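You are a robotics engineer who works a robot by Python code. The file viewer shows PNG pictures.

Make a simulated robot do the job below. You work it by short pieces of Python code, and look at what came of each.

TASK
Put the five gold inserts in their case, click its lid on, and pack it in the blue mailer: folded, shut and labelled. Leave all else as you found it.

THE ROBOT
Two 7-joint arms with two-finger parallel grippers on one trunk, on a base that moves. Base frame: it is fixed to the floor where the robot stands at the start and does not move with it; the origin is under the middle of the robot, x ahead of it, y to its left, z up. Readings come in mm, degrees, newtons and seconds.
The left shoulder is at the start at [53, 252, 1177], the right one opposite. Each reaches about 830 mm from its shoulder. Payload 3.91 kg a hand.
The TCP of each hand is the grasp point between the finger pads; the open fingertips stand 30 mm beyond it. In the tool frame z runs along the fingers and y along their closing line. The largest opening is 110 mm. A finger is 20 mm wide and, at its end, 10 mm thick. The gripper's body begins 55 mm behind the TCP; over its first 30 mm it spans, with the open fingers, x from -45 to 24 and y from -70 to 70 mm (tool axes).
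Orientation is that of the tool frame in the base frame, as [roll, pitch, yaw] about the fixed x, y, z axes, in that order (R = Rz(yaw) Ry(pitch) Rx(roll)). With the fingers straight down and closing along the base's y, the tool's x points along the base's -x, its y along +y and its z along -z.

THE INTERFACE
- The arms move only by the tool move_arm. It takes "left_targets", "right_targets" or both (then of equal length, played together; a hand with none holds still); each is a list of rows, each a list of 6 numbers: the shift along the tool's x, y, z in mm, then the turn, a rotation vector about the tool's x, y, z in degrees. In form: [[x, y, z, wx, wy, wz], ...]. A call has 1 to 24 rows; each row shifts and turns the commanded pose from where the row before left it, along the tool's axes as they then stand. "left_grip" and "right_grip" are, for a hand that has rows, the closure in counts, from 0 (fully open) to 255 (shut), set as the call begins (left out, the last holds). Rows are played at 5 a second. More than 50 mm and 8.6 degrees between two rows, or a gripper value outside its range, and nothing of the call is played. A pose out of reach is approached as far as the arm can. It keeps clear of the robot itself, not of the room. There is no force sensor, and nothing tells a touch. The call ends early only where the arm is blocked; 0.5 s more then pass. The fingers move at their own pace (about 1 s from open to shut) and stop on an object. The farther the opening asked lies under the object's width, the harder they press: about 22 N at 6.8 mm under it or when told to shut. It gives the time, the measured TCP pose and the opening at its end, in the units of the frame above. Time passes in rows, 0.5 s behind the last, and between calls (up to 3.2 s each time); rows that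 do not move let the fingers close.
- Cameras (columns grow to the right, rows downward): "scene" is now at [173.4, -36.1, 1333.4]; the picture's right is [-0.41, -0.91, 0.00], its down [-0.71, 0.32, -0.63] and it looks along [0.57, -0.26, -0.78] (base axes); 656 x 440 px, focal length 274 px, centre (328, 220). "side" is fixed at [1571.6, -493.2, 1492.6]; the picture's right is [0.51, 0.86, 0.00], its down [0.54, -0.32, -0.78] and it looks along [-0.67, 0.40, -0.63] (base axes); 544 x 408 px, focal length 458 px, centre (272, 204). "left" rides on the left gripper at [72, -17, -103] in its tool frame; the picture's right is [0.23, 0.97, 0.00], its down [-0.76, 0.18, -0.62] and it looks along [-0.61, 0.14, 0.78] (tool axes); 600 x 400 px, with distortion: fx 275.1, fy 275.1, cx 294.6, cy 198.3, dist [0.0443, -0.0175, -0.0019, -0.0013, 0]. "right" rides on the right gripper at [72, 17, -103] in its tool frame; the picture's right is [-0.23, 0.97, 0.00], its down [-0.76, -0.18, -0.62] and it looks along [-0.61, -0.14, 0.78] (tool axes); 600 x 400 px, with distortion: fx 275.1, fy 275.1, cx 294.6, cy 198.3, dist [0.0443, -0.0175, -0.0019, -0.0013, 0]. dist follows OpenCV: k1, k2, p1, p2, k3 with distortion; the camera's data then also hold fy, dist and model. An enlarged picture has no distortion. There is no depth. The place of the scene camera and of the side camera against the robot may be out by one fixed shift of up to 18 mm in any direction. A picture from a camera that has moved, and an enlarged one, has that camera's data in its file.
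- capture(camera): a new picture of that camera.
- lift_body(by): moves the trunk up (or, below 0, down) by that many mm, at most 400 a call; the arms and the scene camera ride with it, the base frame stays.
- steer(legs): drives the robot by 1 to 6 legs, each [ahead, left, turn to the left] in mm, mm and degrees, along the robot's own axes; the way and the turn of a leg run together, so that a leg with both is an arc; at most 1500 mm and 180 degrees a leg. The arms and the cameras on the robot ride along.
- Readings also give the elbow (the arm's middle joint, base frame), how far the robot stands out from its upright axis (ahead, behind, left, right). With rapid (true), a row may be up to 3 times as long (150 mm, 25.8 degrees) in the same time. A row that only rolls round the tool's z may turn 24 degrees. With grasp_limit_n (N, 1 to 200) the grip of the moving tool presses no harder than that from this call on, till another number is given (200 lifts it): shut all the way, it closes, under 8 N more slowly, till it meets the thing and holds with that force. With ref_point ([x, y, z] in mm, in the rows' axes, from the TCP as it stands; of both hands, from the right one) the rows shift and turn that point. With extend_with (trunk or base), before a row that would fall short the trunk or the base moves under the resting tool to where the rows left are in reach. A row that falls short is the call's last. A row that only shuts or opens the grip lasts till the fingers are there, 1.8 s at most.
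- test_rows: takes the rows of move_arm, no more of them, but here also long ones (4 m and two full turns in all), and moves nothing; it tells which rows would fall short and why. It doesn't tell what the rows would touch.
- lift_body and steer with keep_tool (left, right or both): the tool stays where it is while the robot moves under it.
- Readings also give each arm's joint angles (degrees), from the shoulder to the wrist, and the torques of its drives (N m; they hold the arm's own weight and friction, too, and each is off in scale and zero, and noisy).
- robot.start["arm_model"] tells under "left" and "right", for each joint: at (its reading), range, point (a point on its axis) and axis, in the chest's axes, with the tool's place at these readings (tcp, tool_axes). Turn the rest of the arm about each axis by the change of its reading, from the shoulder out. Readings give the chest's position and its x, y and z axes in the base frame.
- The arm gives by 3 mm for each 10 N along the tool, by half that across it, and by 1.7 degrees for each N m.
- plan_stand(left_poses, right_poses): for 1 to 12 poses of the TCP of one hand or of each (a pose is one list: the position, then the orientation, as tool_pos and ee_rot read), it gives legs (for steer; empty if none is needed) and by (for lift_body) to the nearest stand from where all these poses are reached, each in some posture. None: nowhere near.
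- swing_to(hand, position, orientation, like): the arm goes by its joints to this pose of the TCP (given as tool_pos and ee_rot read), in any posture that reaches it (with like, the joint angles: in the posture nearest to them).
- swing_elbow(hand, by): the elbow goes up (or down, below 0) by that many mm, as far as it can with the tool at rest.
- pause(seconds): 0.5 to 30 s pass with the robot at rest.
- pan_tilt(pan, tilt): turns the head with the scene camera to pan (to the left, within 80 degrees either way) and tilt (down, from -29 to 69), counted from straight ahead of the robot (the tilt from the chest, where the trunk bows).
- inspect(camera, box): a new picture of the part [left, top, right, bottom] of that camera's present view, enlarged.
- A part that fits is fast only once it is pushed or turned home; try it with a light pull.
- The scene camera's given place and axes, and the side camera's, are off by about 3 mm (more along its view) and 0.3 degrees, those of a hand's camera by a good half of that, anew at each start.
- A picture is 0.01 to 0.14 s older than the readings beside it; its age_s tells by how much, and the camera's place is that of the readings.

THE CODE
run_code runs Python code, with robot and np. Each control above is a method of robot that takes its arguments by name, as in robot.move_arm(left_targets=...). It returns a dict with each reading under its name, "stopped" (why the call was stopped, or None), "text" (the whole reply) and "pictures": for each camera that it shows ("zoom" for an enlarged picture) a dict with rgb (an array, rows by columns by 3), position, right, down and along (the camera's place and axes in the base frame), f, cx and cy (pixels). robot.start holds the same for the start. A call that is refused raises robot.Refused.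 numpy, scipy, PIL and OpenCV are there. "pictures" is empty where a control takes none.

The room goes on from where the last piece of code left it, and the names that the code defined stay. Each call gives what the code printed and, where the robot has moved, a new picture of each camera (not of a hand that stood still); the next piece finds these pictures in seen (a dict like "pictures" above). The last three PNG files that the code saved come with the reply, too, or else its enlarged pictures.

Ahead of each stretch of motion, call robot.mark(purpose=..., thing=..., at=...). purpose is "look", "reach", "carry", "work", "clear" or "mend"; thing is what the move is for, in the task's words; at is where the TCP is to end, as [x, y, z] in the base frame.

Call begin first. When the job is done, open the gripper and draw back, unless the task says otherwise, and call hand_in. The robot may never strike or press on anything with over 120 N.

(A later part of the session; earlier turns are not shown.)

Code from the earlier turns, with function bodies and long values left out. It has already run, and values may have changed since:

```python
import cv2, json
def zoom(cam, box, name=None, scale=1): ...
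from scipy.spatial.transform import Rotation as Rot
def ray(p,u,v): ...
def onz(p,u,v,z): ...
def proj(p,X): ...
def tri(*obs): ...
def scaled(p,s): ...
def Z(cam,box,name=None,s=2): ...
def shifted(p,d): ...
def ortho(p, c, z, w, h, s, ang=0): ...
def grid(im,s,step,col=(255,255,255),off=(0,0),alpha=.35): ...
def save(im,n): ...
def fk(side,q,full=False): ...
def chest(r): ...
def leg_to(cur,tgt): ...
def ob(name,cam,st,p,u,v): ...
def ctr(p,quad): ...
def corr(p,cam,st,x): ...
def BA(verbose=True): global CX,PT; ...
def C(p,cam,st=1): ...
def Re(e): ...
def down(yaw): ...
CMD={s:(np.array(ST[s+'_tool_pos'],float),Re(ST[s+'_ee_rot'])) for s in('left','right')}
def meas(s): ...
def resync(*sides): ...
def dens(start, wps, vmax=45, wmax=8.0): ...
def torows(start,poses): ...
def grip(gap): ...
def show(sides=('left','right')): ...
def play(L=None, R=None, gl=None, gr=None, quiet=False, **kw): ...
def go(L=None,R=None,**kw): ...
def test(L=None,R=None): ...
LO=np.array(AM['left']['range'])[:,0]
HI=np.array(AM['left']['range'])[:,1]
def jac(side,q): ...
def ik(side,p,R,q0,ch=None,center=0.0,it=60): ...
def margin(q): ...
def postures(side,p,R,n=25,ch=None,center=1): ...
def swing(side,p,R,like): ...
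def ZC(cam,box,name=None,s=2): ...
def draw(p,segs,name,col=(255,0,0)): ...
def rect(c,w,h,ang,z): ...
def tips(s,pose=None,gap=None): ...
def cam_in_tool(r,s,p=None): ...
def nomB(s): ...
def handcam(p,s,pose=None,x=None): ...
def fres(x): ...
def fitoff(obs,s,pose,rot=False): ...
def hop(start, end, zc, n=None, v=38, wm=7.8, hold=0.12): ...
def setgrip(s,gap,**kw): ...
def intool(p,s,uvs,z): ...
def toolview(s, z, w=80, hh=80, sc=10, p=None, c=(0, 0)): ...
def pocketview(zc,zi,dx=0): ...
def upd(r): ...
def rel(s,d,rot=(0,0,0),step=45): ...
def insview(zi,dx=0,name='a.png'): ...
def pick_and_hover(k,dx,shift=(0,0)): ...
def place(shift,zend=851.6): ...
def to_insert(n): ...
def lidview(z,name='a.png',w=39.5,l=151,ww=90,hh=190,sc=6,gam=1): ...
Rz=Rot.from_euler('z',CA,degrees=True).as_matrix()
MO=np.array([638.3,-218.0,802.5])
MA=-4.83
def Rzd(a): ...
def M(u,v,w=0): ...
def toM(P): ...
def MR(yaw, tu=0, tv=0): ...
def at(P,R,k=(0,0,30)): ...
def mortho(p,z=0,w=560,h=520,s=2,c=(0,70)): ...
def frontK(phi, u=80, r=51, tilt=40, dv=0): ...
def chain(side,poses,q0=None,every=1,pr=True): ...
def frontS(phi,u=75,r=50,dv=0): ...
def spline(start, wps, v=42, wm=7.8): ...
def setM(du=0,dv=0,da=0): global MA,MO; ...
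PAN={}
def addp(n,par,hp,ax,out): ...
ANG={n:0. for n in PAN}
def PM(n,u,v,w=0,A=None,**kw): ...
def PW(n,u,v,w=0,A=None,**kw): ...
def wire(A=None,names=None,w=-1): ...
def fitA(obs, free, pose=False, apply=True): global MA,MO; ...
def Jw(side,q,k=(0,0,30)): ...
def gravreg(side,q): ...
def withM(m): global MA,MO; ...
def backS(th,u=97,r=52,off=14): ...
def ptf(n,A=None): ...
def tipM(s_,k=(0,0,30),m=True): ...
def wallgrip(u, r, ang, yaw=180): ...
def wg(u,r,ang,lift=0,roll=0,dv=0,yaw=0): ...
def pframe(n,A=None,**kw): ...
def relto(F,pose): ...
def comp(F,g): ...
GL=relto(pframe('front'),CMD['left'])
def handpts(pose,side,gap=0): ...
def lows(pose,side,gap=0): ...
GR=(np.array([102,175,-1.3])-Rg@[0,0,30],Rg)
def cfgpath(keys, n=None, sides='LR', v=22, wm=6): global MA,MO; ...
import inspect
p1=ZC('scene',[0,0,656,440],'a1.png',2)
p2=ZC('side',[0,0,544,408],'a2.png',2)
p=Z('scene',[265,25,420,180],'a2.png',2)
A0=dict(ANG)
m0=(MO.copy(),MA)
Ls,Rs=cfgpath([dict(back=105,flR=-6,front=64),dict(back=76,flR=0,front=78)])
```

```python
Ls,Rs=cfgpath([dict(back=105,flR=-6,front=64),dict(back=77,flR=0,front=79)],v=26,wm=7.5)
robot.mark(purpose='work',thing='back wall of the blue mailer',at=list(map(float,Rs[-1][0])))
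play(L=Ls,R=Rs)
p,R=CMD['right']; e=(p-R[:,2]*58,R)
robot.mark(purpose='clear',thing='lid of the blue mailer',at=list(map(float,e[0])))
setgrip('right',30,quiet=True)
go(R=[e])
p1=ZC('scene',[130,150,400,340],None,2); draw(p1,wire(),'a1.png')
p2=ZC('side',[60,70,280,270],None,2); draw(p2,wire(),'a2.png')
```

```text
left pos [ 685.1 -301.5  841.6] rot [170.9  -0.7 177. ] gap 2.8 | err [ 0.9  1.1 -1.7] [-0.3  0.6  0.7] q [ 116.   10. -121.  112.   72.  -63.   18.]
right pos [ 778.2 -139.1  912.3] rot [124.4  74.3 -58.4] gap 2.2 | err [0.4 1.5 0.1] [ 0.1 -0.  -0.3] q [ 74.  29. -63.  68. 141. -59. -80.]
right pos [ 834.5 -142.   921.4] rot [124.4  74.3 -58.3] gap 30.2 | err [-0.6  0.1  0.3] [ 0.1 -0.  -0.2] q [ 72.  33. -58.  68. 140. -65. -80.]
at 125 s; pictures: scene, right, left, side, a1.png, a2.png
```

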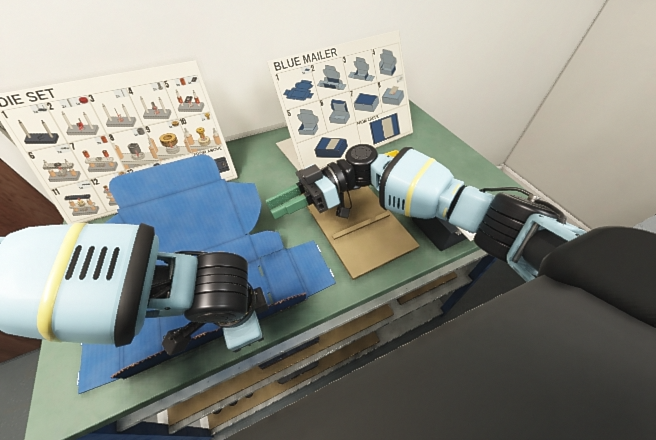

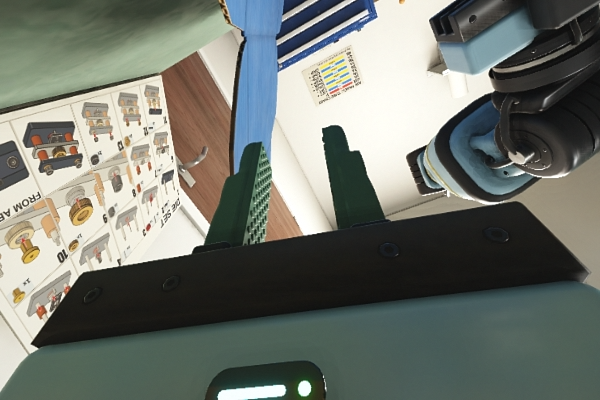

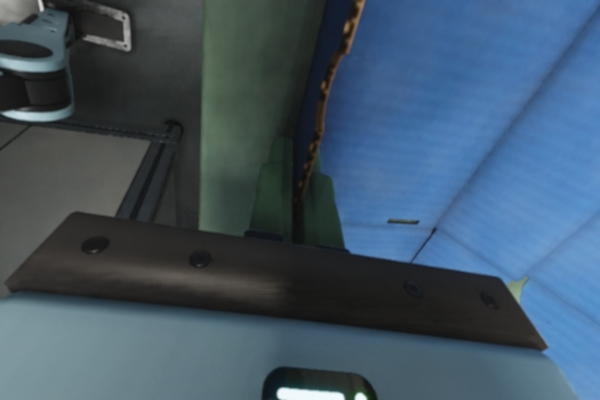

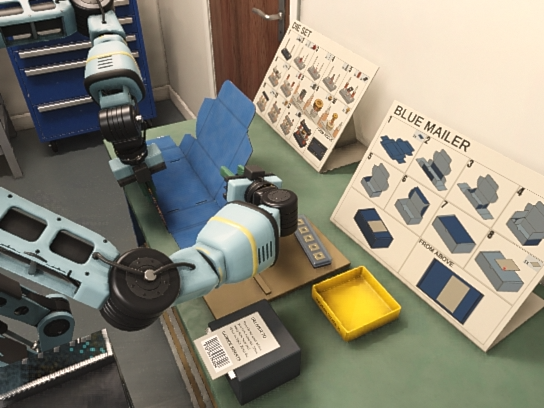

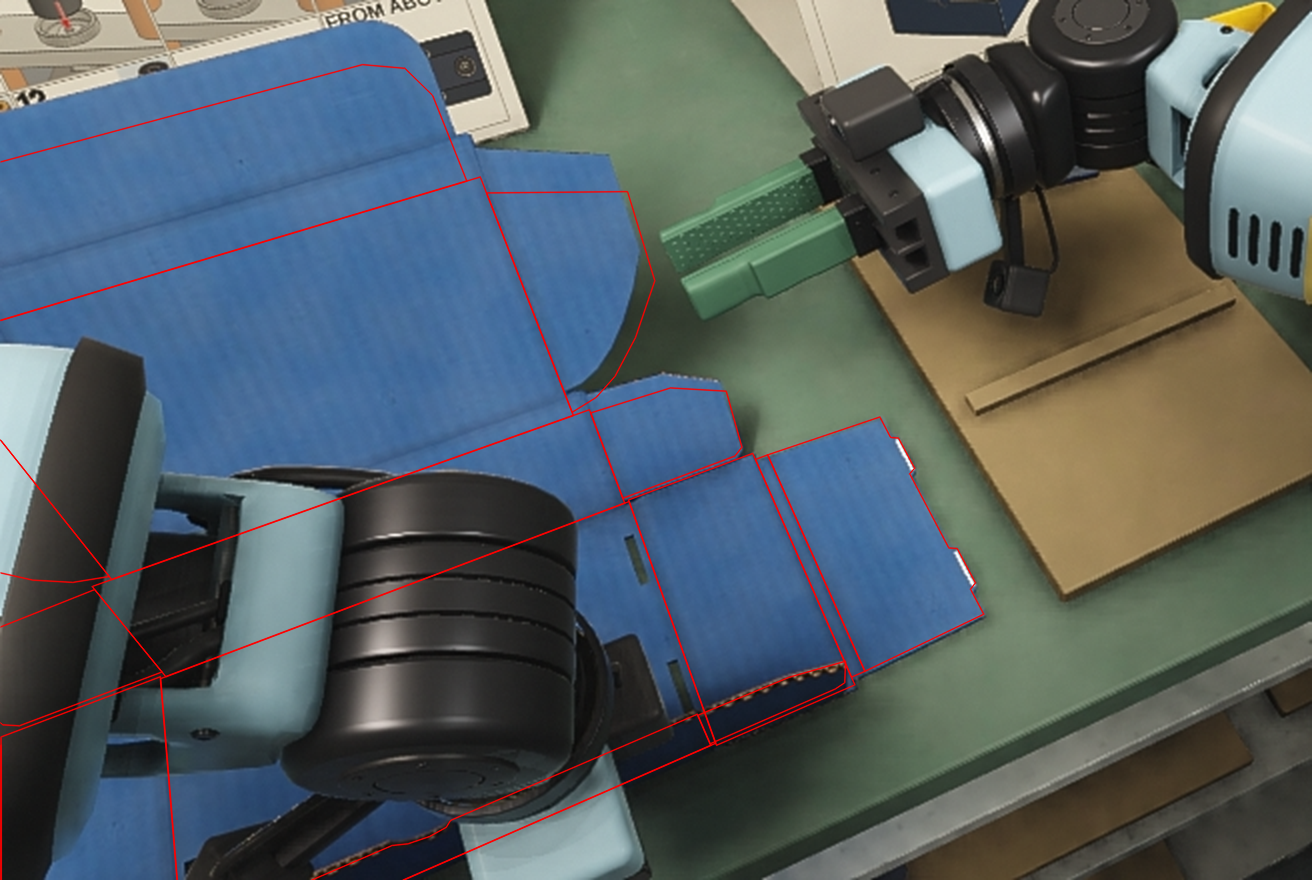

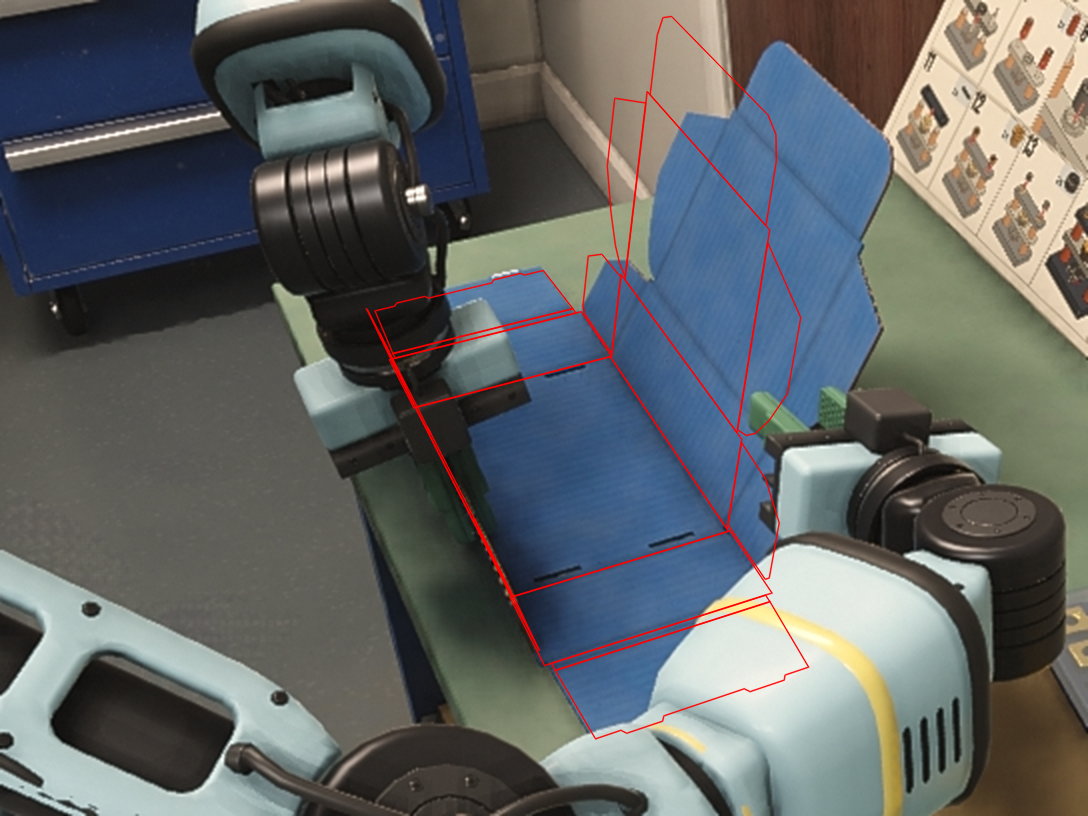

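```python
obs=[(p1,'lid',(97.8,259),(472,135)),(p1,'flR',(150.5,233),(610,155)),(p1,'back',(105.3,129.5),(585,394)),(p1,'inR',(239,61),(881,418)),(p1,'inR',(239,-61),(984,614)),
(p2,'lid',(97.8,259),(862,244)),(p2,'flR',(150.5,233),(882,328)),(p2,'flL',(-150.5,233),(686,114)),(p2,'lid',(-97.8,259),(735,112)),(p2,'back',(-105.3,129.5),(650,278)),(p2,'base',(107.5,66.5),(729,531)),(p2,'base',(-107.5,66.5),(612,357)),(p2,'inL',(-239,61),(541,268))]
fitA(obs,['back','lid'],pose=True)
draw(p2,wire(),'a2.png')
```

```text
{'back': 58.3, 'lid': 0.8} pose [ 0.7 -0.9 -0.1] res [-0.7 -1.3 -0.6 -0.7 -0.1 -1.9  0.6  0.1  0.8  0.9  0.5  0.2  0.2  0.1  1.2 -1.5 -0.7 -2.6 -0.9  0.2 -1.4  0.7 -1.9  0.   1.3  1.9]
at 125 s; pictures: a2.png
```

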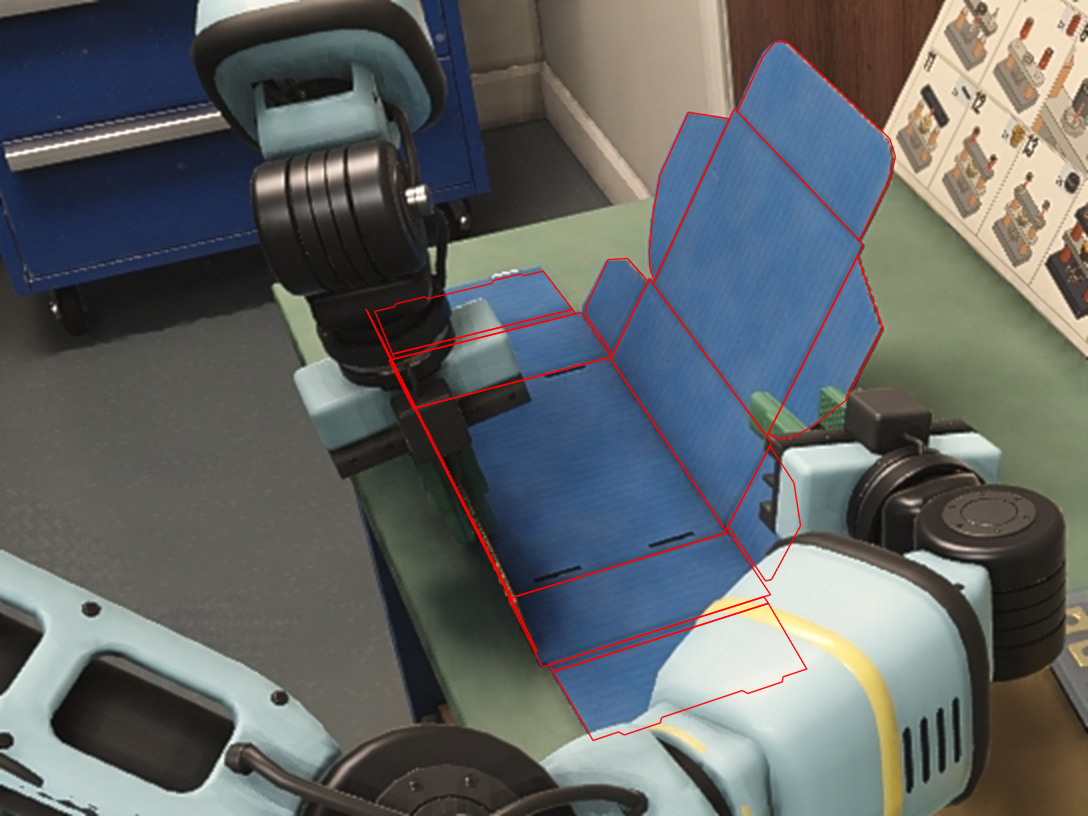

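```python
from matplotlib.path import Path as _P
```

```text
Traceback (most recent call last):
  File "code89", line 1, in <module>
    from matplotlib.path import Path as _P
ModuleNotFoundError: No module named 'matplotlib'
at 125 s; pictures: none, as the robot has not moved
```

```python
def samp(poly,d=4):
    poly=np.array(poly,float); c=poly.astype(np.float32).reshape(-1,1,2); out=[]
    for a,b in zip(poly,np.roll(poly,-1,0)):
        n=max(1,int(np.linalg.norm(b-a)/2)); out+=[a+(b-a)*k/n for k in range(n)]
    lo,hi=poly.min(0),poly.max(0)
    for x in np.arange(lo[0],hi[0],d):
        for y in np.arange(lo[1],hi[1],d):
            if cv2.pointPolygonTest(c,(float(x),float(y)),False)>0: out.append(np.array([x,y]))
    out=np.array(out); return np.c_[out,np.full(len(out),-1.25)]
SMP={n:samp(PAN[n][3]) for n in PAN}
def sdbox(P,lo,hi):
    lo,hi=np.array(lo,float),np.array(hi,float); q=np.abs(P-(lo+hi)/2)-(hi-lo)/2
    return np.linalg.norm(np.maximum(q,0),axis=1)+np.minimum(q.max(1),0)
def parts(side,gap):
    sg=1 if side=='right' else -1; g=gap/2
    B={'tip+':([-10,g,0],[10,g+10,30]),'tip-':([-10,-g-10,0],[10,-g,30]),'sh+':([-10,g,-55],[10,g+16,0]),'sh-':([-10,-g-16,-55],[10,-g,0]),
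       'body':([-24,-70,-100],[24,70,-55]),'bump':([-45,-15,-105],[-24,15,-62]),'brk':([24,19*sg-12,-128],[79,19*sg+12,-108])}
    S={'cam':([79,19*sg,-112],24),'cyl':([0,0,-135],44),'wrist':([0,0,-190],60)}
    return B,S
def clear(pose,side,gap=0,A=None,thr=12,names=None,**kw):
    p,R=pose; B,S=parts(side,gap); out={}
    for n in (names or PAN):
        t,Rp=pframe(n,A,**kw); P=((SMP[n]@Rp.T+t)-p)@R
        for k,(lo,hi) in B.items():
            d=sdbox(P,lo,hi).min()-1.2
            if d<thr: out[k+':'+n]=round(float(d),1)
        for k,(c,r) in S.items():
            d=np.linalg.norm(P-c,axis=1).min()-r-1.2
            if d<thr: out[k+':'+n]=round(float(d),1)
    for k,(lo,hi) in B.items():
        z=min((p+R@np.array([x,y,zz]))[2] for x in(lo[0],hi[0]) for y in(lo[1],hi[1]) for zz in(lo[2],hi[2]))-800
        if z<thr: out[k+':table']=round(float(z),1)
    for k,(c,r) in S.items():
        z=(p+R@np.array(c))[2]-r-800
        if z<thr+10: out[k+':table']=round(float(z),1)
    return out
def backgrip(u0,r0,tv,sg=1):
    s,c=np.sin(np.radians(tv)),np.cos(np.radians(tv))
    z=np.array([-s*sg,-c,0]); x=np.array([-c*sg,s,0]); R=np.c_[x,np.cross(z,x),z]
    return (np.array([u0*sg,66.5+r0,-1.25])-30*z,R)
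for u0,r0,tv in[(91,38,60),(88,38,62),(88,40,65),(85,40,66)]:
    G=backgrip(u0,r0,tv); e=comp(pframe('back'),G)
    print(u0,r0,tv,{k:v for k,v in clear(e,'right',24,thr=25).items() if k[:2] not in('ti','sh') or 'table' in k})
G=backgrip(88,40,63); e=comp(pframe('back'),G); pre=(e[0]-e[1][:,2]*92,e[1])
print(toM(e[0]),toM(pre[0]),toM(CMD['right'][0]),np.round(Rot.from_matrix(CMD['right'][1].T@e[1]).as_rotvec(degrees=True)))
print(LO,HI)
for q,P in postures('right',*e)[:6]: print(np.round(q),np.round(P[3]),round(margin(q)))
```

```text
91 38 60 {'body:beR': 15.7, 'bump:beR': 20.8, 'body:flR': 9.9, 'brk:flR': 22.7, 'cam:flR': 8.2, 'tip+:table': 15.3, 'sh+:table': 24.9, 'body:table': 15.9}
88 38 62 {'body:beR': 11.9, 'bump:beR': 17.1, 'body:flR': 10.4, 'brk:flR': 23.4, 'cam:flR': 8.7, 'tip+:table': 15.1, 'sh+:table': 23.9, 'body:table': 13.3}
88 40 65 {'body:beR': 10.4, 'bump:beR': 16.4, 'body:flR': 13.8, 'cam:flR': 13.8, 'tip+:table': 16.6, 'sh+:table': 24.2, 'body:table': 11.1}
85 40 66 {'body:beR': 7.5, 'bump:beR': 13.2, 'body:flR': 12.6, 'cam:flR': 13.0, 'tip+:table': 16.6, 'sh+:table': 23.8, 'body:table': 9.8, 'bump:table': 24.9}
[114.7  94.9  45. ] [196.7 116.9  80.5] [187.9  95.7 118.6] [ -25.   -8. -160.]
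[ -66.  -23. -147.    2. -164. -115. -172.] [170. 147. 147. 144. 164. 115. 172.]
[ 87.  18. -88.  47. -31.  69. -70.] [1034. -371. 1038.] 41
[ 81.  17. -72.  47. -47.  73. -65.] [1029. -382. 1015.] 40
[ 76.  15. -60.  47. -59.  77. -62.] [1020. -390.  997.] 38
[ 75.  14. -55.  47. 116. -79. 119.] [1015. -393.  990.] 36
[ 71.  11. -41.  47. 104. -84. 121.] [ 999. -401.  975.] 31
[ 100.  -23.  125.   47.  -61. -102.   77.] [ 852. -346. 1094.] 0
at 125 s; pictures: none, as the robot has not moved
```

```python
def SP(sg,x,v,w,tau,k=(0,0,30),yaw=-90,tu=0): return at(M(sg*x,v,w),MR(yaw,tu,sg*tau),k)
keyL=[SP(-1,150,-95,35,45),SP(-1,75,-37,35,45),SP(-1,185,40,35,45),SP(-1,150,95,35,45),SP(-1,75,33,35,45),SP(-1,260,0,20,52),SP(-1,215,0,20,52),SP(-1,100,0,70,50),SP(-1,90,0,25,0)]
for k in keyL:
    print(toM(k[0]),[(np.round(q).astype(int).tolist(),round(margin(q))) for q,P in postures('left',*k,n=10)[:3]])
p,R=CMD['left']
path=dens(CMD['left'],[(p-R[:,2]*65,R),at(M(-90,-110,85),MR(-130,10,-25))]+keyL)
print(len(path)); print(chain('left',path,every=5))
```

```text
[-171.2  -95.    56.2] [([30, 62, -26, 118, 97, -64, 27], 26), ([32, 64, -29, 118, -82, 62, -153], 19)]
[-96.2 -37.   56.2] [([47, 48, -38, 110, 87, -68, 36], 34), ([53, 52, -48, 110, -89, 62, -143], 29), ([128, 45, -147, 110, -10, 19, 165], 0)]
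[-206.2   40.    56.2] [([59, 52, -41, 86, 103, -75, 15], 40), ([59, 52, -42, 86, -77, 74, -165], 7), ([113, 56, -124, 86, -30, 47, 172], 0)]
[-171.2   95.    56.2] [([69, 42, -47, 73, 101, -76, 14], 39), ([117, -12, 135, 73, 95, 88, 118], 11), ([71, 44, -52, 73, -76, 73, -166], 6)]
[-96.2  33.   56.2] [([60, 43, -45, 94, 92, -70, 30], 45), ([63, 45, -51, 94, -84, 66, -150], 22), ([72, 49, -65, 94, -77, 58, -151], 21)]
[-283.6   -0.    38.5] [([57, 64, -50, 81, 124, -71, -5], 40), ([-54, 128, 20, 81, 11, 55, 134], 12), ([86, 68, -92, 81, -37, 61, 165], 7)]
[-238.6   -0.    38.5] [([49, 57, -38, 87, 114, -72, 4], 43), ([57, 62, -52, 87, 122, -66, 1], 42), ([118, 0, 141, 87, -93, -91, -82], 6)]
[-123.     0.    89.3] [([55, 51, -41, 103, 101, -68, 29], 41), ([58, 53, -46, 103, -77, 64, -152], 20), ([-41, 147, 14, 103, -145, -36, -51], 0)]
[-90.  -0.  55.] [([104, 38, -101, 105, -101, 76, -110], 39), ([95, 38, -91, 105, 74, -83, 69], 32), ([-62, 147, 59, 105, 88, -62, 72], 0)]
43
0 [ 115.   15. -114.  116.   72.  -71.   16.] 0.0 elbow [-236.  -77.  377.] wrist [  48. -111.  260.]
5 [103.  41. -97. 132.  68. -73.  30.] 0.0 elbow [-374. -138.  327.] wrist [ -68. -123.  292.]
10 [ 85.  68. -83. 137.  72. -56.  37.] 0.0 elbow [-478. -268.  307.] wrist [-202. -136.  269.]
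15 [ 66.  74. -72. 118. 110. -46.  22.] 0.0 elbow [-494. -316.  296.] wrist [-306.  -95.  190.]
20 [ 68.  58. -62.  95. 110. -61.  19.] 0.0 elbow [-449. -252.  247.] wrist [-304.   14.  190.]
25 [ 70.  47. -59.  88. 103. -64.  24.] 0.0 elbow [-407. -214.  221.] wrist [-256.   54.  190.]
30 [ 56.  60. -47.  86. 118. -69.   3.] 0.0 elbow [-459. -287.  232.] wrist [-393.    7.  163.]
35 [ 60.  54. -48. 103. 104. -63.  28.] 0.0 elbow [-436. -259.  217.] wrist [-269.    0.  211.]
40 [ 80.  45. -70. 107.  75. -81.  58.] 0.0 elbow [-394. -184.  245.] wrist [-146.    0.  249.]
42 [ 89.  38. -82. 105.  70. -88.  67.] 0.0 elbow [-361. -147.  266.] wrist [-90.   0. 245.]
(array([ 88.7,  38. , -82.2, 105.1,  70.2, -88. ,  66.8]), np.float64(0.0), 4)
at 125 s; pictures: none, as the robot has not moved
```

```python
ps=C(seen['side'],'side'); print(onz(ps,(40,141),0),onz(ps,(152,126),0))
G=backgrip(88,40,63); e=comp(pframe('back'),G); pre=(e[0]-e[1][:,2]*92,e[1])
p0,R0=CMD['right']
Rz=lambda a:Rot.from_euler('z',a,degrees=True).as_matrix()
# tilt part and roll part
Rt=e[1]@Rz(-200); tv_=Rot.from_matrix(R0.T@Rt).as_rotvec(); print(np.degrees(tv_))
N=10; sm=lambda t:t*t*(3-2*t)
roll=[]
for k in range(1,N+1):
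    t=k/N; t2=0.7*t+0.3*sm(t)
    roll.append((p0+(pre[0]-p0)*t+np.array([1,0,0])*14*np.sin(np.pi*t),R0@Rot.from_rotvec(tv_*t).as_matrix()@Rz(200*t2)))
path=roll+dens(pre,[(e[0],e[1],24)])
print(chain('right',path,every=3))
for i,w in enumerate(path): print(i,clear(w,'right',30,thr=11))
print(np.round(np.array(torows(CMD['right'],path)),1))
print(robot.test_rows(right_targets=torows(CMD['right'],path))['text'])
```

```text
Traceback (most recent call last):
  File "code92", line 1, in <module>
    ps=C(seen['side'],'side'); print(onz(ps,(40,141),0),onz(ps,(152,126),0))
                                     ~~~^^^^^^^^^^^^^^^
TypeError: onz() missing 1 required positional argument: 'z'
at 125 s; pictures: none, as the robot has not moved
```

```python
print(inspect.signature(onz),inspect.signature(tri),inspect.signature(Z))
print(onz(ps,40,141,0),onz(ps,152,126,0))
G=backgrip(88,40,63); e=comp(pframe('back'),G); pre=(e[0]-e[1][:,2]*92,e[1])
p0,R0=CMD['right']
Rz=lambda a:Rot.from_euler('z',a,degrees=True).as_matrix()
Rt=e[1]@Rz(-200); tv_=Rot.from_matrix(R0.T@Rt).as_rotvec(); print(np.degrees(tv_))
N=10; sm=lambda t:t*t*(3-2*t)
roll=[]
for k in range(1,N+1):
    t=k/N; t2=0.7*t+0.3*sm(t)
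    roll.append((p0+(pre[0]-p0)*t+np.array([1,0,0])*14*np.sin(np.pi*t),R0@Rot.from_rotvec(tv_*t).as_matrix()@Rz(200*t2)))
path=roll+dens(pre,[(e[0],e[1],24)])
print(chain('right',path,every=3))
for i,w in enumerate(path): print(i,clear(w,'right',30,thr=11))
print(np.round(np.array(torows(CMD['right'],path)),1))
print(robot.test_rows(right_targets=torows(CMD['right'],path))['text'])
```

```text
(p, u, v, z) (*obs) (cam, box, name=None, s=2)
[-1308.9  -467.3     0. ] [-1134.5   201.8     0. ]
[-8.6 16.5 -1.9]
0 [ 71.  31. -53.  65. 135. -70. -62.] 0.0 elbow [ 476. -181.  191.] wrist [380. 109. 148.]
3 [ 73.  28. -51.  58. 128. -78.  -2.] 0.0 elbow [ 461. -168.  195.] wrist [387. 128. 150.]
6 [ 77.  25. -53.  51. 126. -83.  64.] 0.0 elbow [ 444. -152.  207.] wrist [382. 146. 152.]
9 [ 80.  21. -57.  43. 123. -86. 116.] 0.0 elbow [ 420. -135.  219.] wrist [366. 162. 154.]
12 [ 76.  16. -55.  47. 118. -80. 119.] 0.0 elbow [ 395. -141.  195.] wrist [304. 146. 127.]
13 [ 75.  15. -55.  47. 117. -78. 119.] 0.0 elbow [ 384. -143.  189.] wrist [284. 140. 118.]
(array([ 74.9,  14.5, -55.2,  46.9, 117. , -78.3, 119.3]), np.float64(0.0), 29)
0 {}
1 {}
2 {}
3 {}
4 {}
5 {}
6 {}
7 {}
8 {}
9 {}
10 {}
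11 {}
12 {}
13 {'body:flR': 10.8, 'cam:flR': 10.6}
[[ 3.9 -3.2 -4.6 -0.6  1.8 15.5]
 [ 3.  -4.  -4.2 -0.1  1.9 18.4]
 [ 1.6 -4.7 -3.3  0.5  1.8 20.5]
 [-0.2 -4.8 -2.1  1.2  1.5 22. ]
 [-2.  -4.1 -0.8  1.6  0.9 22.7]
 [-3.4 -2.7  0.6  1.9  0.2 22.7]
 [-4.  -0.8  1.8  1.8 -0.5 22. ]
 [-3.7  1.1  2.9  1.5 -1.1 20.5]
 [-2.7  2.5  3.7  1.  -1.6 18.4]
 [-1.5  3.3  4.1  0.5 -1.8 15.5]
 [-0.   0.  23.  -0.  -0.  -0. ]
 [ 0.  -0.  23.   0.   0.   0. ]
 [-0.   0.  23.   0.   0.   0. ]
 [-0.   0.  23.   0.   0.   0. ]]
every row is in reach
at 125 s; pictures: scene, side
```

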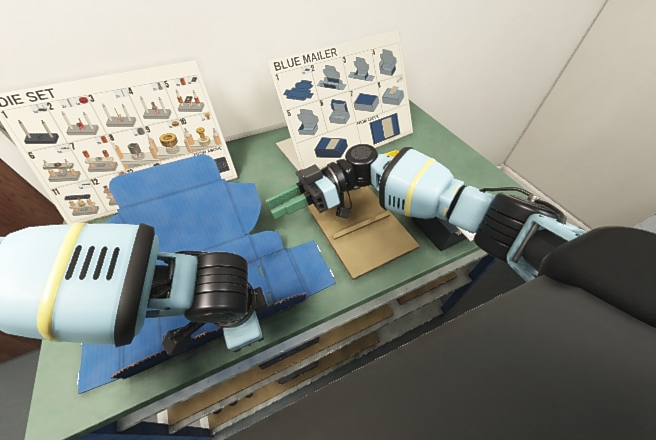

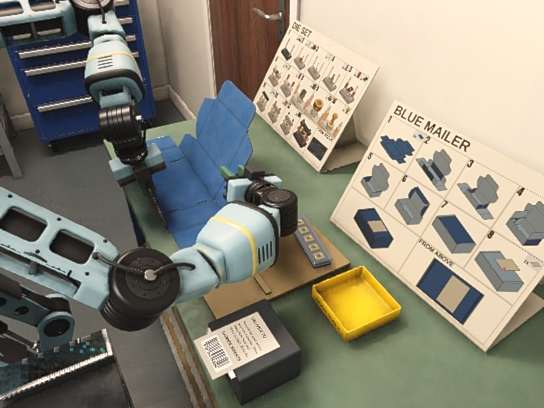

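```python
robot.mark(purpose='reach',thing='back wall of the blue mailer',at=list(map(float,e[0])))
play(R=roll,rapid=True,quiet=True)
go(R=[(e[0],e[1],24)])
pr=handcam(robot.capture(camera='right')['pictures']['right'],'right',CMD['right'])
draw(pr,wire(),'a1.png')
```

```text
right pos [ 761.9 -137.2  847.6] rot [-126.2  -49.3  130.1] gap 30.2 | err [-0.1  1.   0.1] [-0.   0.1 -0.2] q [ 83.  18. -77.  47. 138. -71. 114.]
at 129 s; pictures: scene, right, side, a1.png
```

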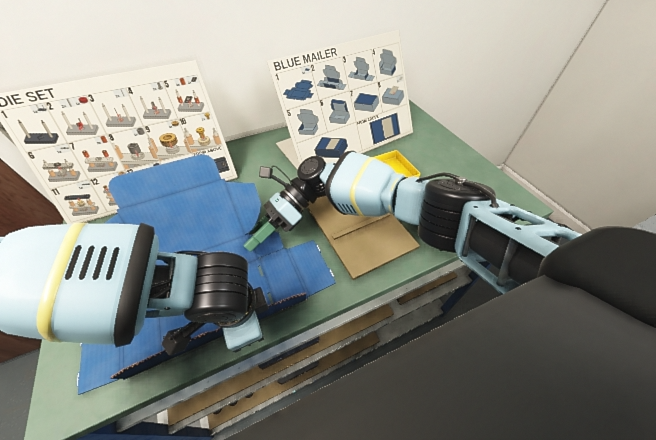

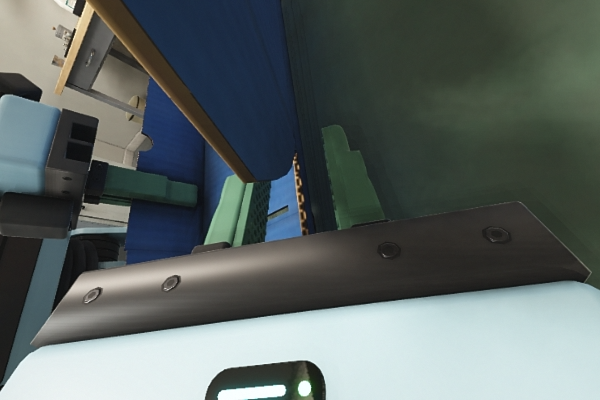

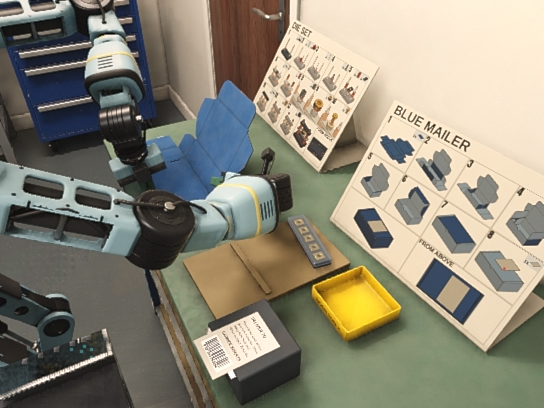

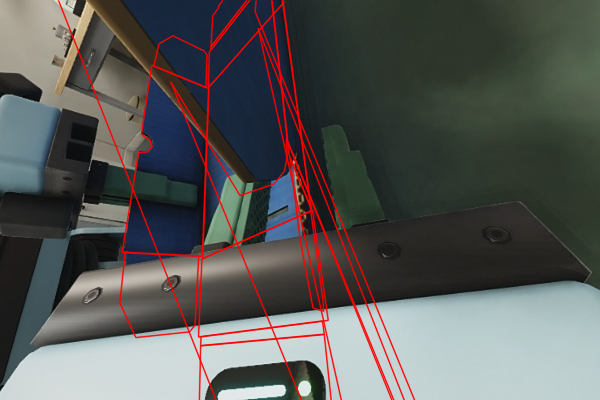

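```python
robot.mark(purpose='work',thing='back wall of the blue mailer',at=list(map(float,CMD['right'][0])))
setgrip('right',0)
PR='back'; GR=G
from scipy.optimize import brentq
def fingd(pose,gap,n,**kw):
    p,R=pose; B,S=parts('left',gap); t,Rp=pframe(n,None,**kw); P=((SMP[n]@Rp.T+t)-p)@R
    return min(sdbox(P,*B[k]).min() for k in('tip+','tip-','sh+','sh-'))-1.2
def earpose(n,th,R,rho=42,r=30,extra=0,**kw):
    sg=1 if n[-1]=='R' else -1; sv=-1 if n[0]=='f' else 1; kw=dict(kw,**{n:th})
    f=lambda off:at(PW(n,sg*(105.3+rho),sv*(66.5+r),-off,**kw),R)
    off=40
    while fingd(f(off),0,n,**kw)>0 and off>-5: off-=0.5
    return f(off+extra),kw
RL=MR(-90,0,-45)
arc=[]
for th,fr,ex in[(0,79,10),(15,82,0),(35,84,0),(55,83,0),(75,81,0),(95,78,0),(110,75,0),(124,72,0),(136,70,0)]:
    w,kw=earpose('feL',th,RL,rho=40,extra=ex,front=fr); arc.append(w)
    print(th,toM(w[0]+w[1]@[0,0,30]),clear(w,'left',0,thr=9,**kw))
p,R=CMD['left']
up=(p-R[:,2]*62+Rzd(MA)@[-45,0,0],R)
app=spline(up,[at(M(-70,-100,85),MR(-145,8,-15)),at(M(-150,-118,70),MR(-100,0,-40)),arc[0]])
for i,w in enumerate(app): print(i,toM(w[0]+w[1]@[0,0,30]),clear(w,'left',0,thr=9))
print(chain('left',dens(CMD['left'],[up])+app+arc,every=5))
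```

```text
right pos [ 761.7 -137.6  848. ] rot [-126.   -49.3  130. ] gap 2.8 | err [-0.3  0.6  0.5] [-0.1  0.2 -0.2] q [ 83.  18. -77.  47. 138. -71. 114.]
0 [-145.3  -97.3   24.1] {}
15 [-147.3  -72.9   28.9] {'tip+:feL': 2.0, 'tip-:feL': -0.4, 'sh+:feL': 6.1, 'sh-:feL': 6.0}
35 [-145.5  -57.4   30.6] {'tip+:feL': 3.4, 'tip-:feL': -0.3}
55 [-138.1  -44.5   32.4] {'tip+:feL': 5.2, 'tip-:feL': -0.3}
75 [-124.8  -35.5   34.8] {'tip+:feL': 5.5, 'tip-:feL': -0.2}
95 [-109.8  -33.1   37.3] {'tip+:feL': 5.8, 'tip-:feL': -0.4}
110 [-100.1  -35.    39. ] {'tip+:feL': 4.3, 'tip-:feL': -0.1}
124 [-91.6 -38.6  40.1] {'tip+:feL': 4.1, 'tip-:feL': -0.1}
136 [-83.1 -44.2  39.5] {'tip+:feL': 1.4, 'tip-:feL': -0.3}
0 [-10.7 -83.6  74.3] {}
1 [-24.  -87.6  76. ] {}
2 [-37.2 -91.5  77.4] {}
3 [-50.3 -95.2  78.5] {}
4 [-63.1 -98.7  79.2] {}
5 [ -75.7 -102.    79.4] {}
6 [ -88.  -105.2   79. ] {}
7 [ -99.9 -108.1   78.1] {}
8 [-111.2 -110.7   76.3] {}
9 [-121.7 -112.5   73.2] {}
10 [-131.1 -112.8   68. ] {}
11 [-138.9 -111.3   59.7] {}
12 [-144.4 -106.8   46.5] {}
13 [-145.3  -97.3   24.1] {}
0 [ 115.   18. -114.  118.   71.  -70.   15.] 0.0 elbow [-257.  -81.  378.] wrist [  26. -110.  259.]
5 [103.  45. -97. 132.  70. -73.  26.] 0.0 elbow [-396. -153.  330.] wrist [ -92. -117.  293.]
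10 [ 86.  68. -82. 133.  83. -60.  31.] 0.0 elbow [-479. -264.  310.] wrist [-212. -115.  272.]
15 [ 65.  73. -73. 117. 108. -44.  22.] 0.0 elbow [-493. -312.  290.] wrist [-301.  -97.  180.]
20 [ 65.  63. -63. 108. 105. -54.  26.] 0.0 elbow [-465. -275.  253.] wrist [-280.  -35.  190.]
24 [ 63.  58. -61. 112.  97. -54.  36.] 0.0 elbow [-451. -264.  235.] wrist [-239.  -44.  195.]
(array([ 63.2,  58.4, -61.2, 112. ,  97.4, -53.8,  35.9]), np.float64(0.0), 9)
at 129 s; pictures: scene, right, side
```

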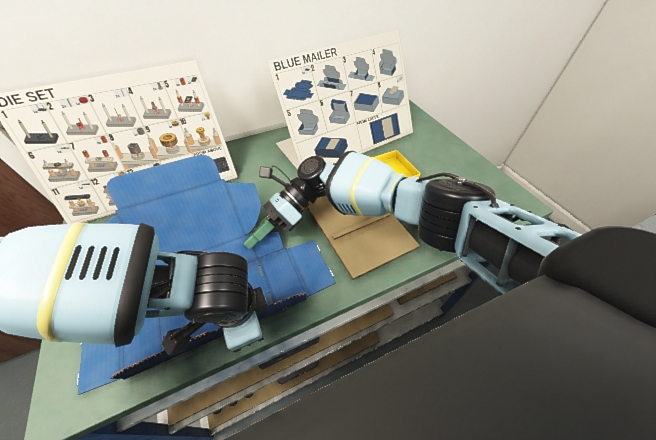

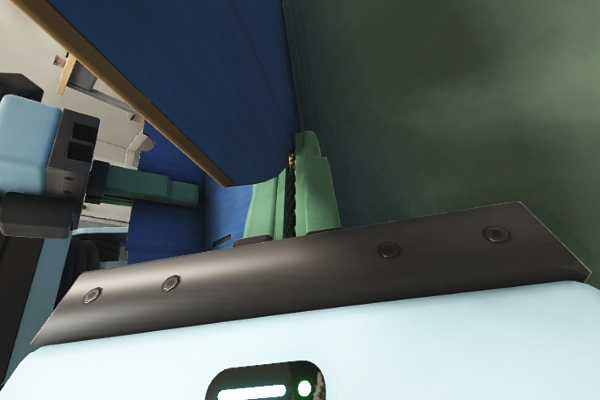

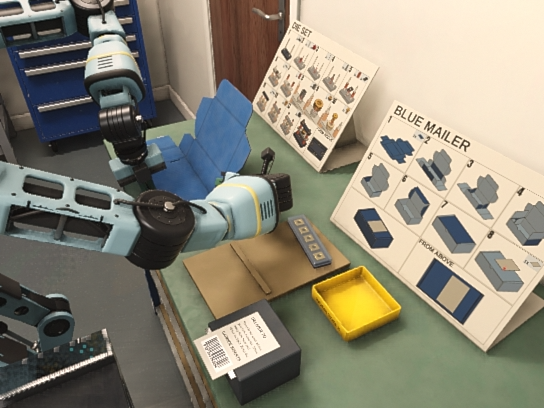

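```python
robot.mark(purpose='clear',thing='front wall of the blue mailer',at=list(map(float,up[0])))
setgrip('left',16,quiet=True)
go(L=[(up[0],up[1],32)],quiet=True)
robot.mark(purpose='work',thing='left front ear of the blue mailer',at=list(map(float,arc[-1][0])))
play(L=app+dens(arc[0],[(w[0],w[1],17) for w in arc[1:]]),gl=0)
ANG.update(feL=136,front=70)
p1=ZC('scene',[40,170,340,420],None,2); draw(p1,wire(),'a1.png')
p2=ZC('side',[80,70,260,230],None,2); draw(p2,wire(),'a2.png')
pl=handcam(robot.capture(camera='left')['pictures']['left'],'left',CMD['left']); draw(pl,wire(names=['base','front','feL','outL','back']),'a3.png')
```

```text
left pos [ 535.2 -260.7  862.6] rot [-136.    -0.4  -93.5] gap 0.0 | err [ 0.7  2.2 -0.6] [-0.3  1.   0.2] q [ 108.   58. -117.  112.  121.  -31.   25.]
at 136 s; pictures: scene, left, side, a1.png, a2.png, a3.png
```

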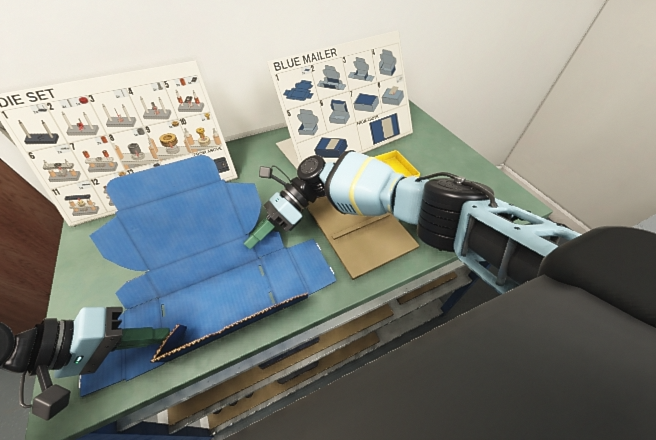

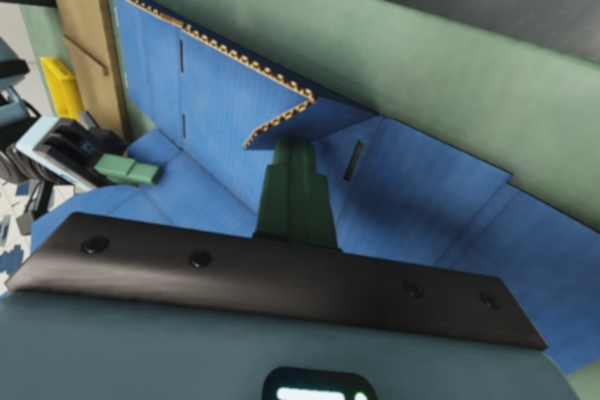

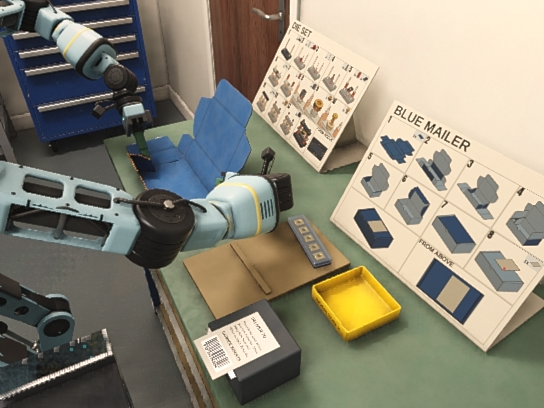

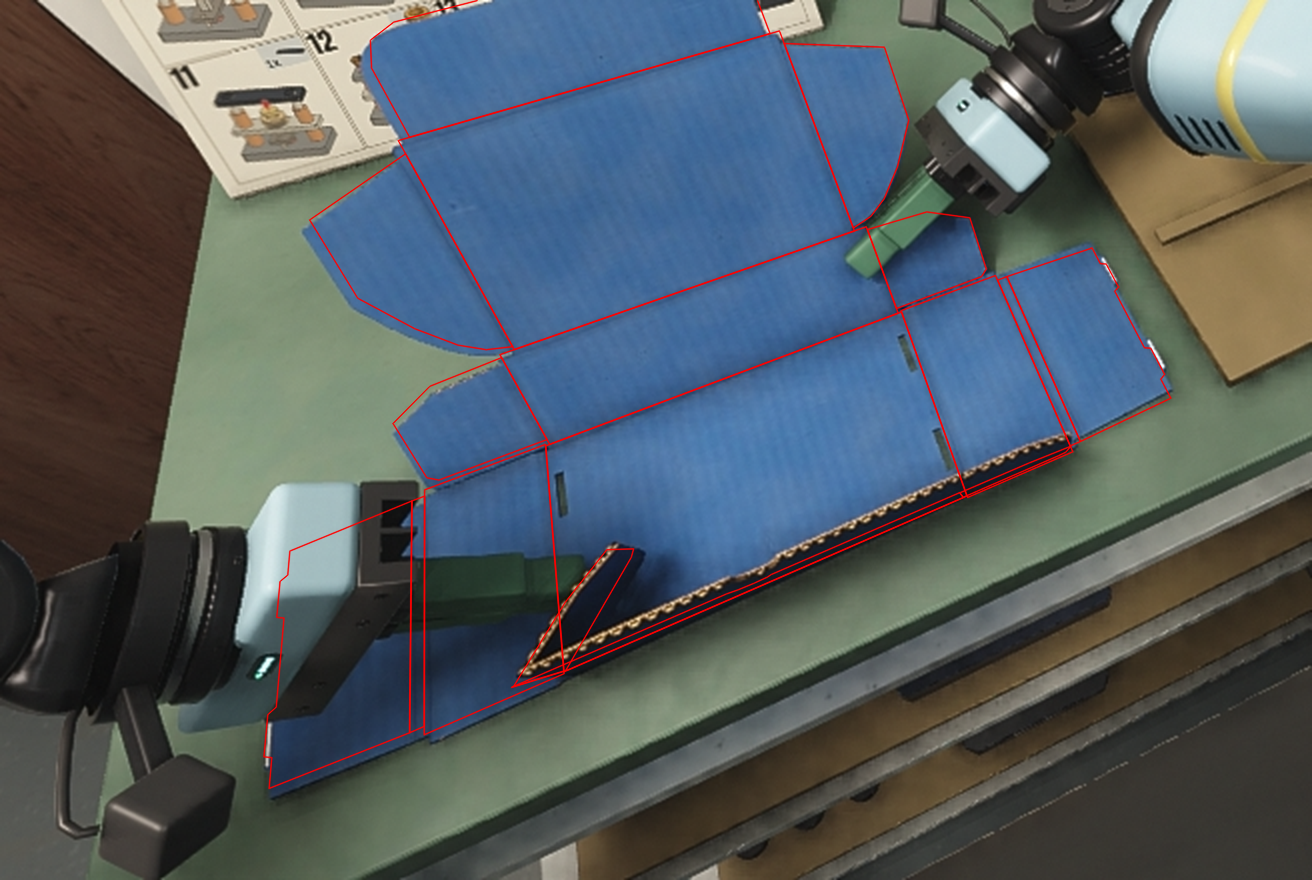

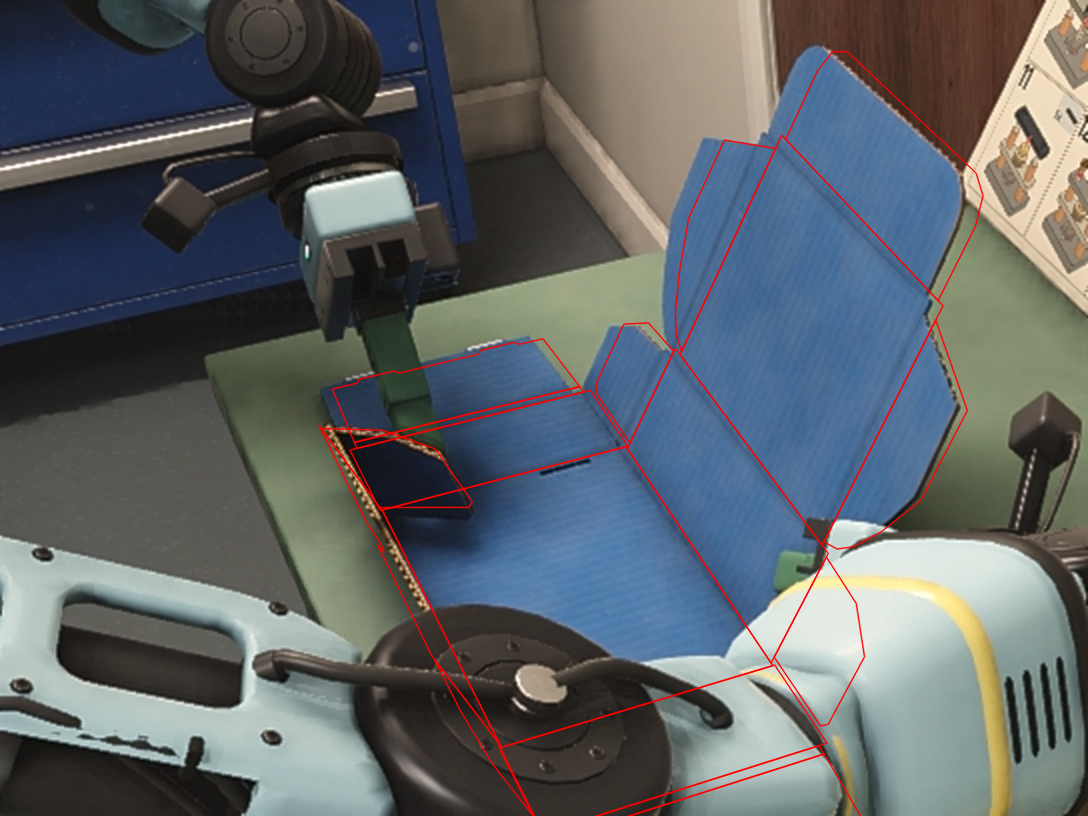

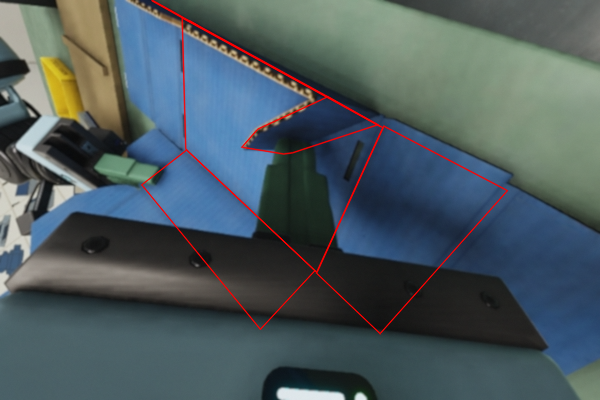

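```python
ANG.update(feL=68,front=78)
for RL2,nm in[(MR(-90,0,-45),'tu0'),(MR(-90,-15,-48),'tu-15')]:
    arc2=[]
    print(nm)
    for th,ex in[(0,10),(15,0),(35,0),(55,0),(75,0),(95,0),(110,0),(122,0),(133,0)]:
        w,kw=earpose('beL',th,RL2,rho=40,r=30,extra=ex); arc2.append(w)
        print(th,toM(w[0]+w[1]@[0,0,30]),clear(w,'left',0,thr=14,**kw))
```

```text
tu0
0 [-145.3  113.3    5.8] {'tip-:beL': 11.7, 'sh+:beL': 13.3, 'sh-:beL': 8.6, 'body:flL': 4.2, 'tip+:table': 1.3, 'tip-:table': 8.3}
15 [-149.1   89.9   20.3] {'tip+:beL': 5.6, 'tip-:beL': -0.1, 'sh+:beL': 5.9, 'sh-:beL': 0.7}
35 [-146.7   73.2   30.6] {'tip+:beL': 6.8, 'tip-:beL': -0.4, 'sh+:beL': 11.4, 'sh-:beL': 4.2}
55 [-139.7   61.2   38. ] {'tip+:beL': 7.8, 'tip-:beL': -0.0, 'sh-:beL': 9.7}
75 [-126.3   51.8   43.8] {'tip+:beL': 7.7, 'tip-:beL': -0.1}
95 [-110.3   47.8   46.4] {'tip+:beL': 6.4, 'tip-:beL': -0.2}
110 [-99.6  47.8  46.3] {'tip+:beL': 4.4, 'tip-:beL': -0.2}
122 [-91.7  49.4  45.4] {'tip+:beL': 3.3, 'tip-:beL': -0.0}
133 [-84.2  52.5  43.4] {'tip+:beL': 1.3, 'tip-:beL': -0.3}
tu-15
0 [-145.3  105.2   10.8] {'tip+:beL': 13.0, 'tip-:beL': 9.4, 'sh+:beL': 13.0, 'sh-:beL': 8.4, 'body:flL': 5.6, 'tip+:table': 4.2, 'tip-:table': 11.6, 'body:table': 12.1}
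15 [-147.7   85.4   23.1] {'tip+:beL': 4.9, 'tip-:beL': -0.4, 'sh+:beL': 7.8, 'sh-:beL': 5.3, 'body:flL': 11.8}
35 [-145.8   72.2   31.3] {'tip+:beL': 5.8, 'tip-:beL': -0.2, 'sh-:beL': 9.7}
55 [-136.8   59.5   39.1] {'tip+:beL': 5.7, 'tip-:beL': -0.3, 'sh-:beL': 13.2}
75 [-123.9   51.3   44.2] {'tip+:beL': 6.7, 'tip-:beL': -0.3}
95 [-111.3   47.7   46.4] {'tip+:beL': 5.7, 'tip-:beL': -0.1}
110 [-102.    47.1   46.8] {'tip+:beL': 5.2, 'tip-:beL': -0.2, 'bump:flL': 13.8}
122 [-92.6  48.9  45.6] {'tip+:beL': 2.7, 'tip-:beL': -0.3, 'bump:flL': 8.7}
133 [-86.1  51.   44.3] {'tip+:beL': 2.5, 'tip-:beL': -0.2, 'bump:flL': 4.3}
at 136 s; pictures: none, as the robot has not moved
```

```python
RL2=MR(-90,-6,-50); arc2=[]
for th,ex,rho,r in[(0,7,52,42),(15,0,49,38),(35,0,45,33),(55,0,42,30),(75,0,40,30),(95,0,40,30),(110,0,40,30),(122,0,40,30),(134,0,40,30)]:
    w,kw=earpose('beL',th,RL2,rho=rho,r=r,extra=ex); arc2.append(w)
    print(th,toM(w[0]+w[1]@[0,0,30]),clear(w,'left',0,thr=14,**kw))
tr=spline(CMD['left'],[at(M(-135,-28,42),RL),at(M(-175,10,42),MR(-90,-2,-47)),at(M(-200,75,36),RL2),at(M(-196,122,24),RL2),arc2[0]],v=32)
for i,w in enumerate(tr): print(i,toM(w[0]+w[1]@[0,0,30]),clear(w,'left',0,thr=14))
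print(chain('left',tr+arc2,every=5))
```

```text
0 [-157.3  108.6   22.9] {'tip+:beL': 9.7, 'tip-:beL': 6.4}
15 [-156.6   88.4   30.6] {'tip+:beL': 5.2, 'tip-:beL': -0.2, 'sh-:beL': 13.5}
35 [-150.2   71.7   35.1] {'tip+:beL': 5.9, 'tip-:beL': -0.1, 'sh-:beL': 11.8}
55 [-139.6   59.1   39.3] {'tip+:beL': 6.9, 'tip-:beL': -0.2, 'sh-:beL': 13.2}
75 [-124.8   51.5   44. ] {'tip+:beL': 6.9, 'tip-:beL': -0.3}
95 [-110.3   47.8   46.4] {'tip+:beL': 5.6, 'tip-:beL': -0.1}
110 [-99.6  47.8  46.3] {'tip+:beL': 3.7, 'tip-:beL': -0.3}
122 [-91.7  49.4  45.4] {'tip+:beL': 2.5, 'tip-:beL': -0.4}
134 [-83.6  52.8  43.3] {'tip+:beL': 0.6, 'tip-:beL': -0.2}
0 [-113.   -33.6   40.9] {'tip+:feL': -6.0, 'tip-:feL': -5.9, 'sh+:feL': 7.1, 'sh-:feL': 7.0}
1 [-141.2  -19.5   41.8] {'tip+:feL': 11.2, 'tip-:feL': 4.2}
2 [-164.4    1.1   41.8] {}
3 [-180.8   27.2   40.3] {}
4 [-192.1   55.7   37.6] {}
5 [-198.1   85.8   32.9] {}
6 [-188.2  112.4   25.5] {}
7 [-157.3  108.6   22.9] {'tip+:beL': 9.7, 'tip-:beL': 6.4}
0 [  99.   63. -105.  108.  121.  -39.   20.] 0.0 elbow [-463. -234.  326.] wrist [-269.  -33.  196.]
5 [ 81.  47. -71.  60. 126. -77.  -3.] 0.0 elbow [-402. -187.  256.] wrist [-365.  108.  174.]
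10 [ 74.  45. -60.  71. 116. -75.   7.] 0.0 elbow [-398. -198.  230.] wrist [-318.   95.  176.]
15 [ 70.  44. -57.  82. 110. -71.  18.] 0.0 elbow [-393. -204.  216.] wrist [-259.   72.  186.]
16 [ 70.  43. -57.  81. 109. -71.  18.] 0.0 elbow [-387. -200.  213.] wrist [-251.   76.  184.]
(array([ 70.5,  42.8, -56.8,  81.4, 109.2, -70.6,  18.3]), np.float64(0.0), 34)
at 136 s; pictures: none, as the robot has not moved
```

```python
robot.mark(purpose='work',thing='left back ear of the blue mailer',at=list(map(float,arc2[-1][0])))
play(L=tr+dens(arc2[0],[(w[0],w[1],20) for w in arc2[1:]]))
ANG.update(beL=134)
p1=ZC('scene',[40,170,340,420],None,2); draw(p1,wire(),'a1.png')
p2=ZC('side',[80,70,260,230],None,2); draw(p2,wire(),'a2.png')
pl=handcam(robot.capture(camera='left')['pictures']['left'],'left',CMD['left']); draw(pl,wire(names=['base','front','feL','beL','back']),'a3.png')
```

```text
left pos [ 540.4 -161.   863.8] rot [-130.8   -4.4  -98.2] gap 0.0 | err [ 1.6  1.9 -1.1] [-0.4  1.   0. ] q [ 94.  47. -95.  81. 134. -55.   9.]
at 140 s; pictures: scene, left, side, a1.png, a2.png, a3.png
```

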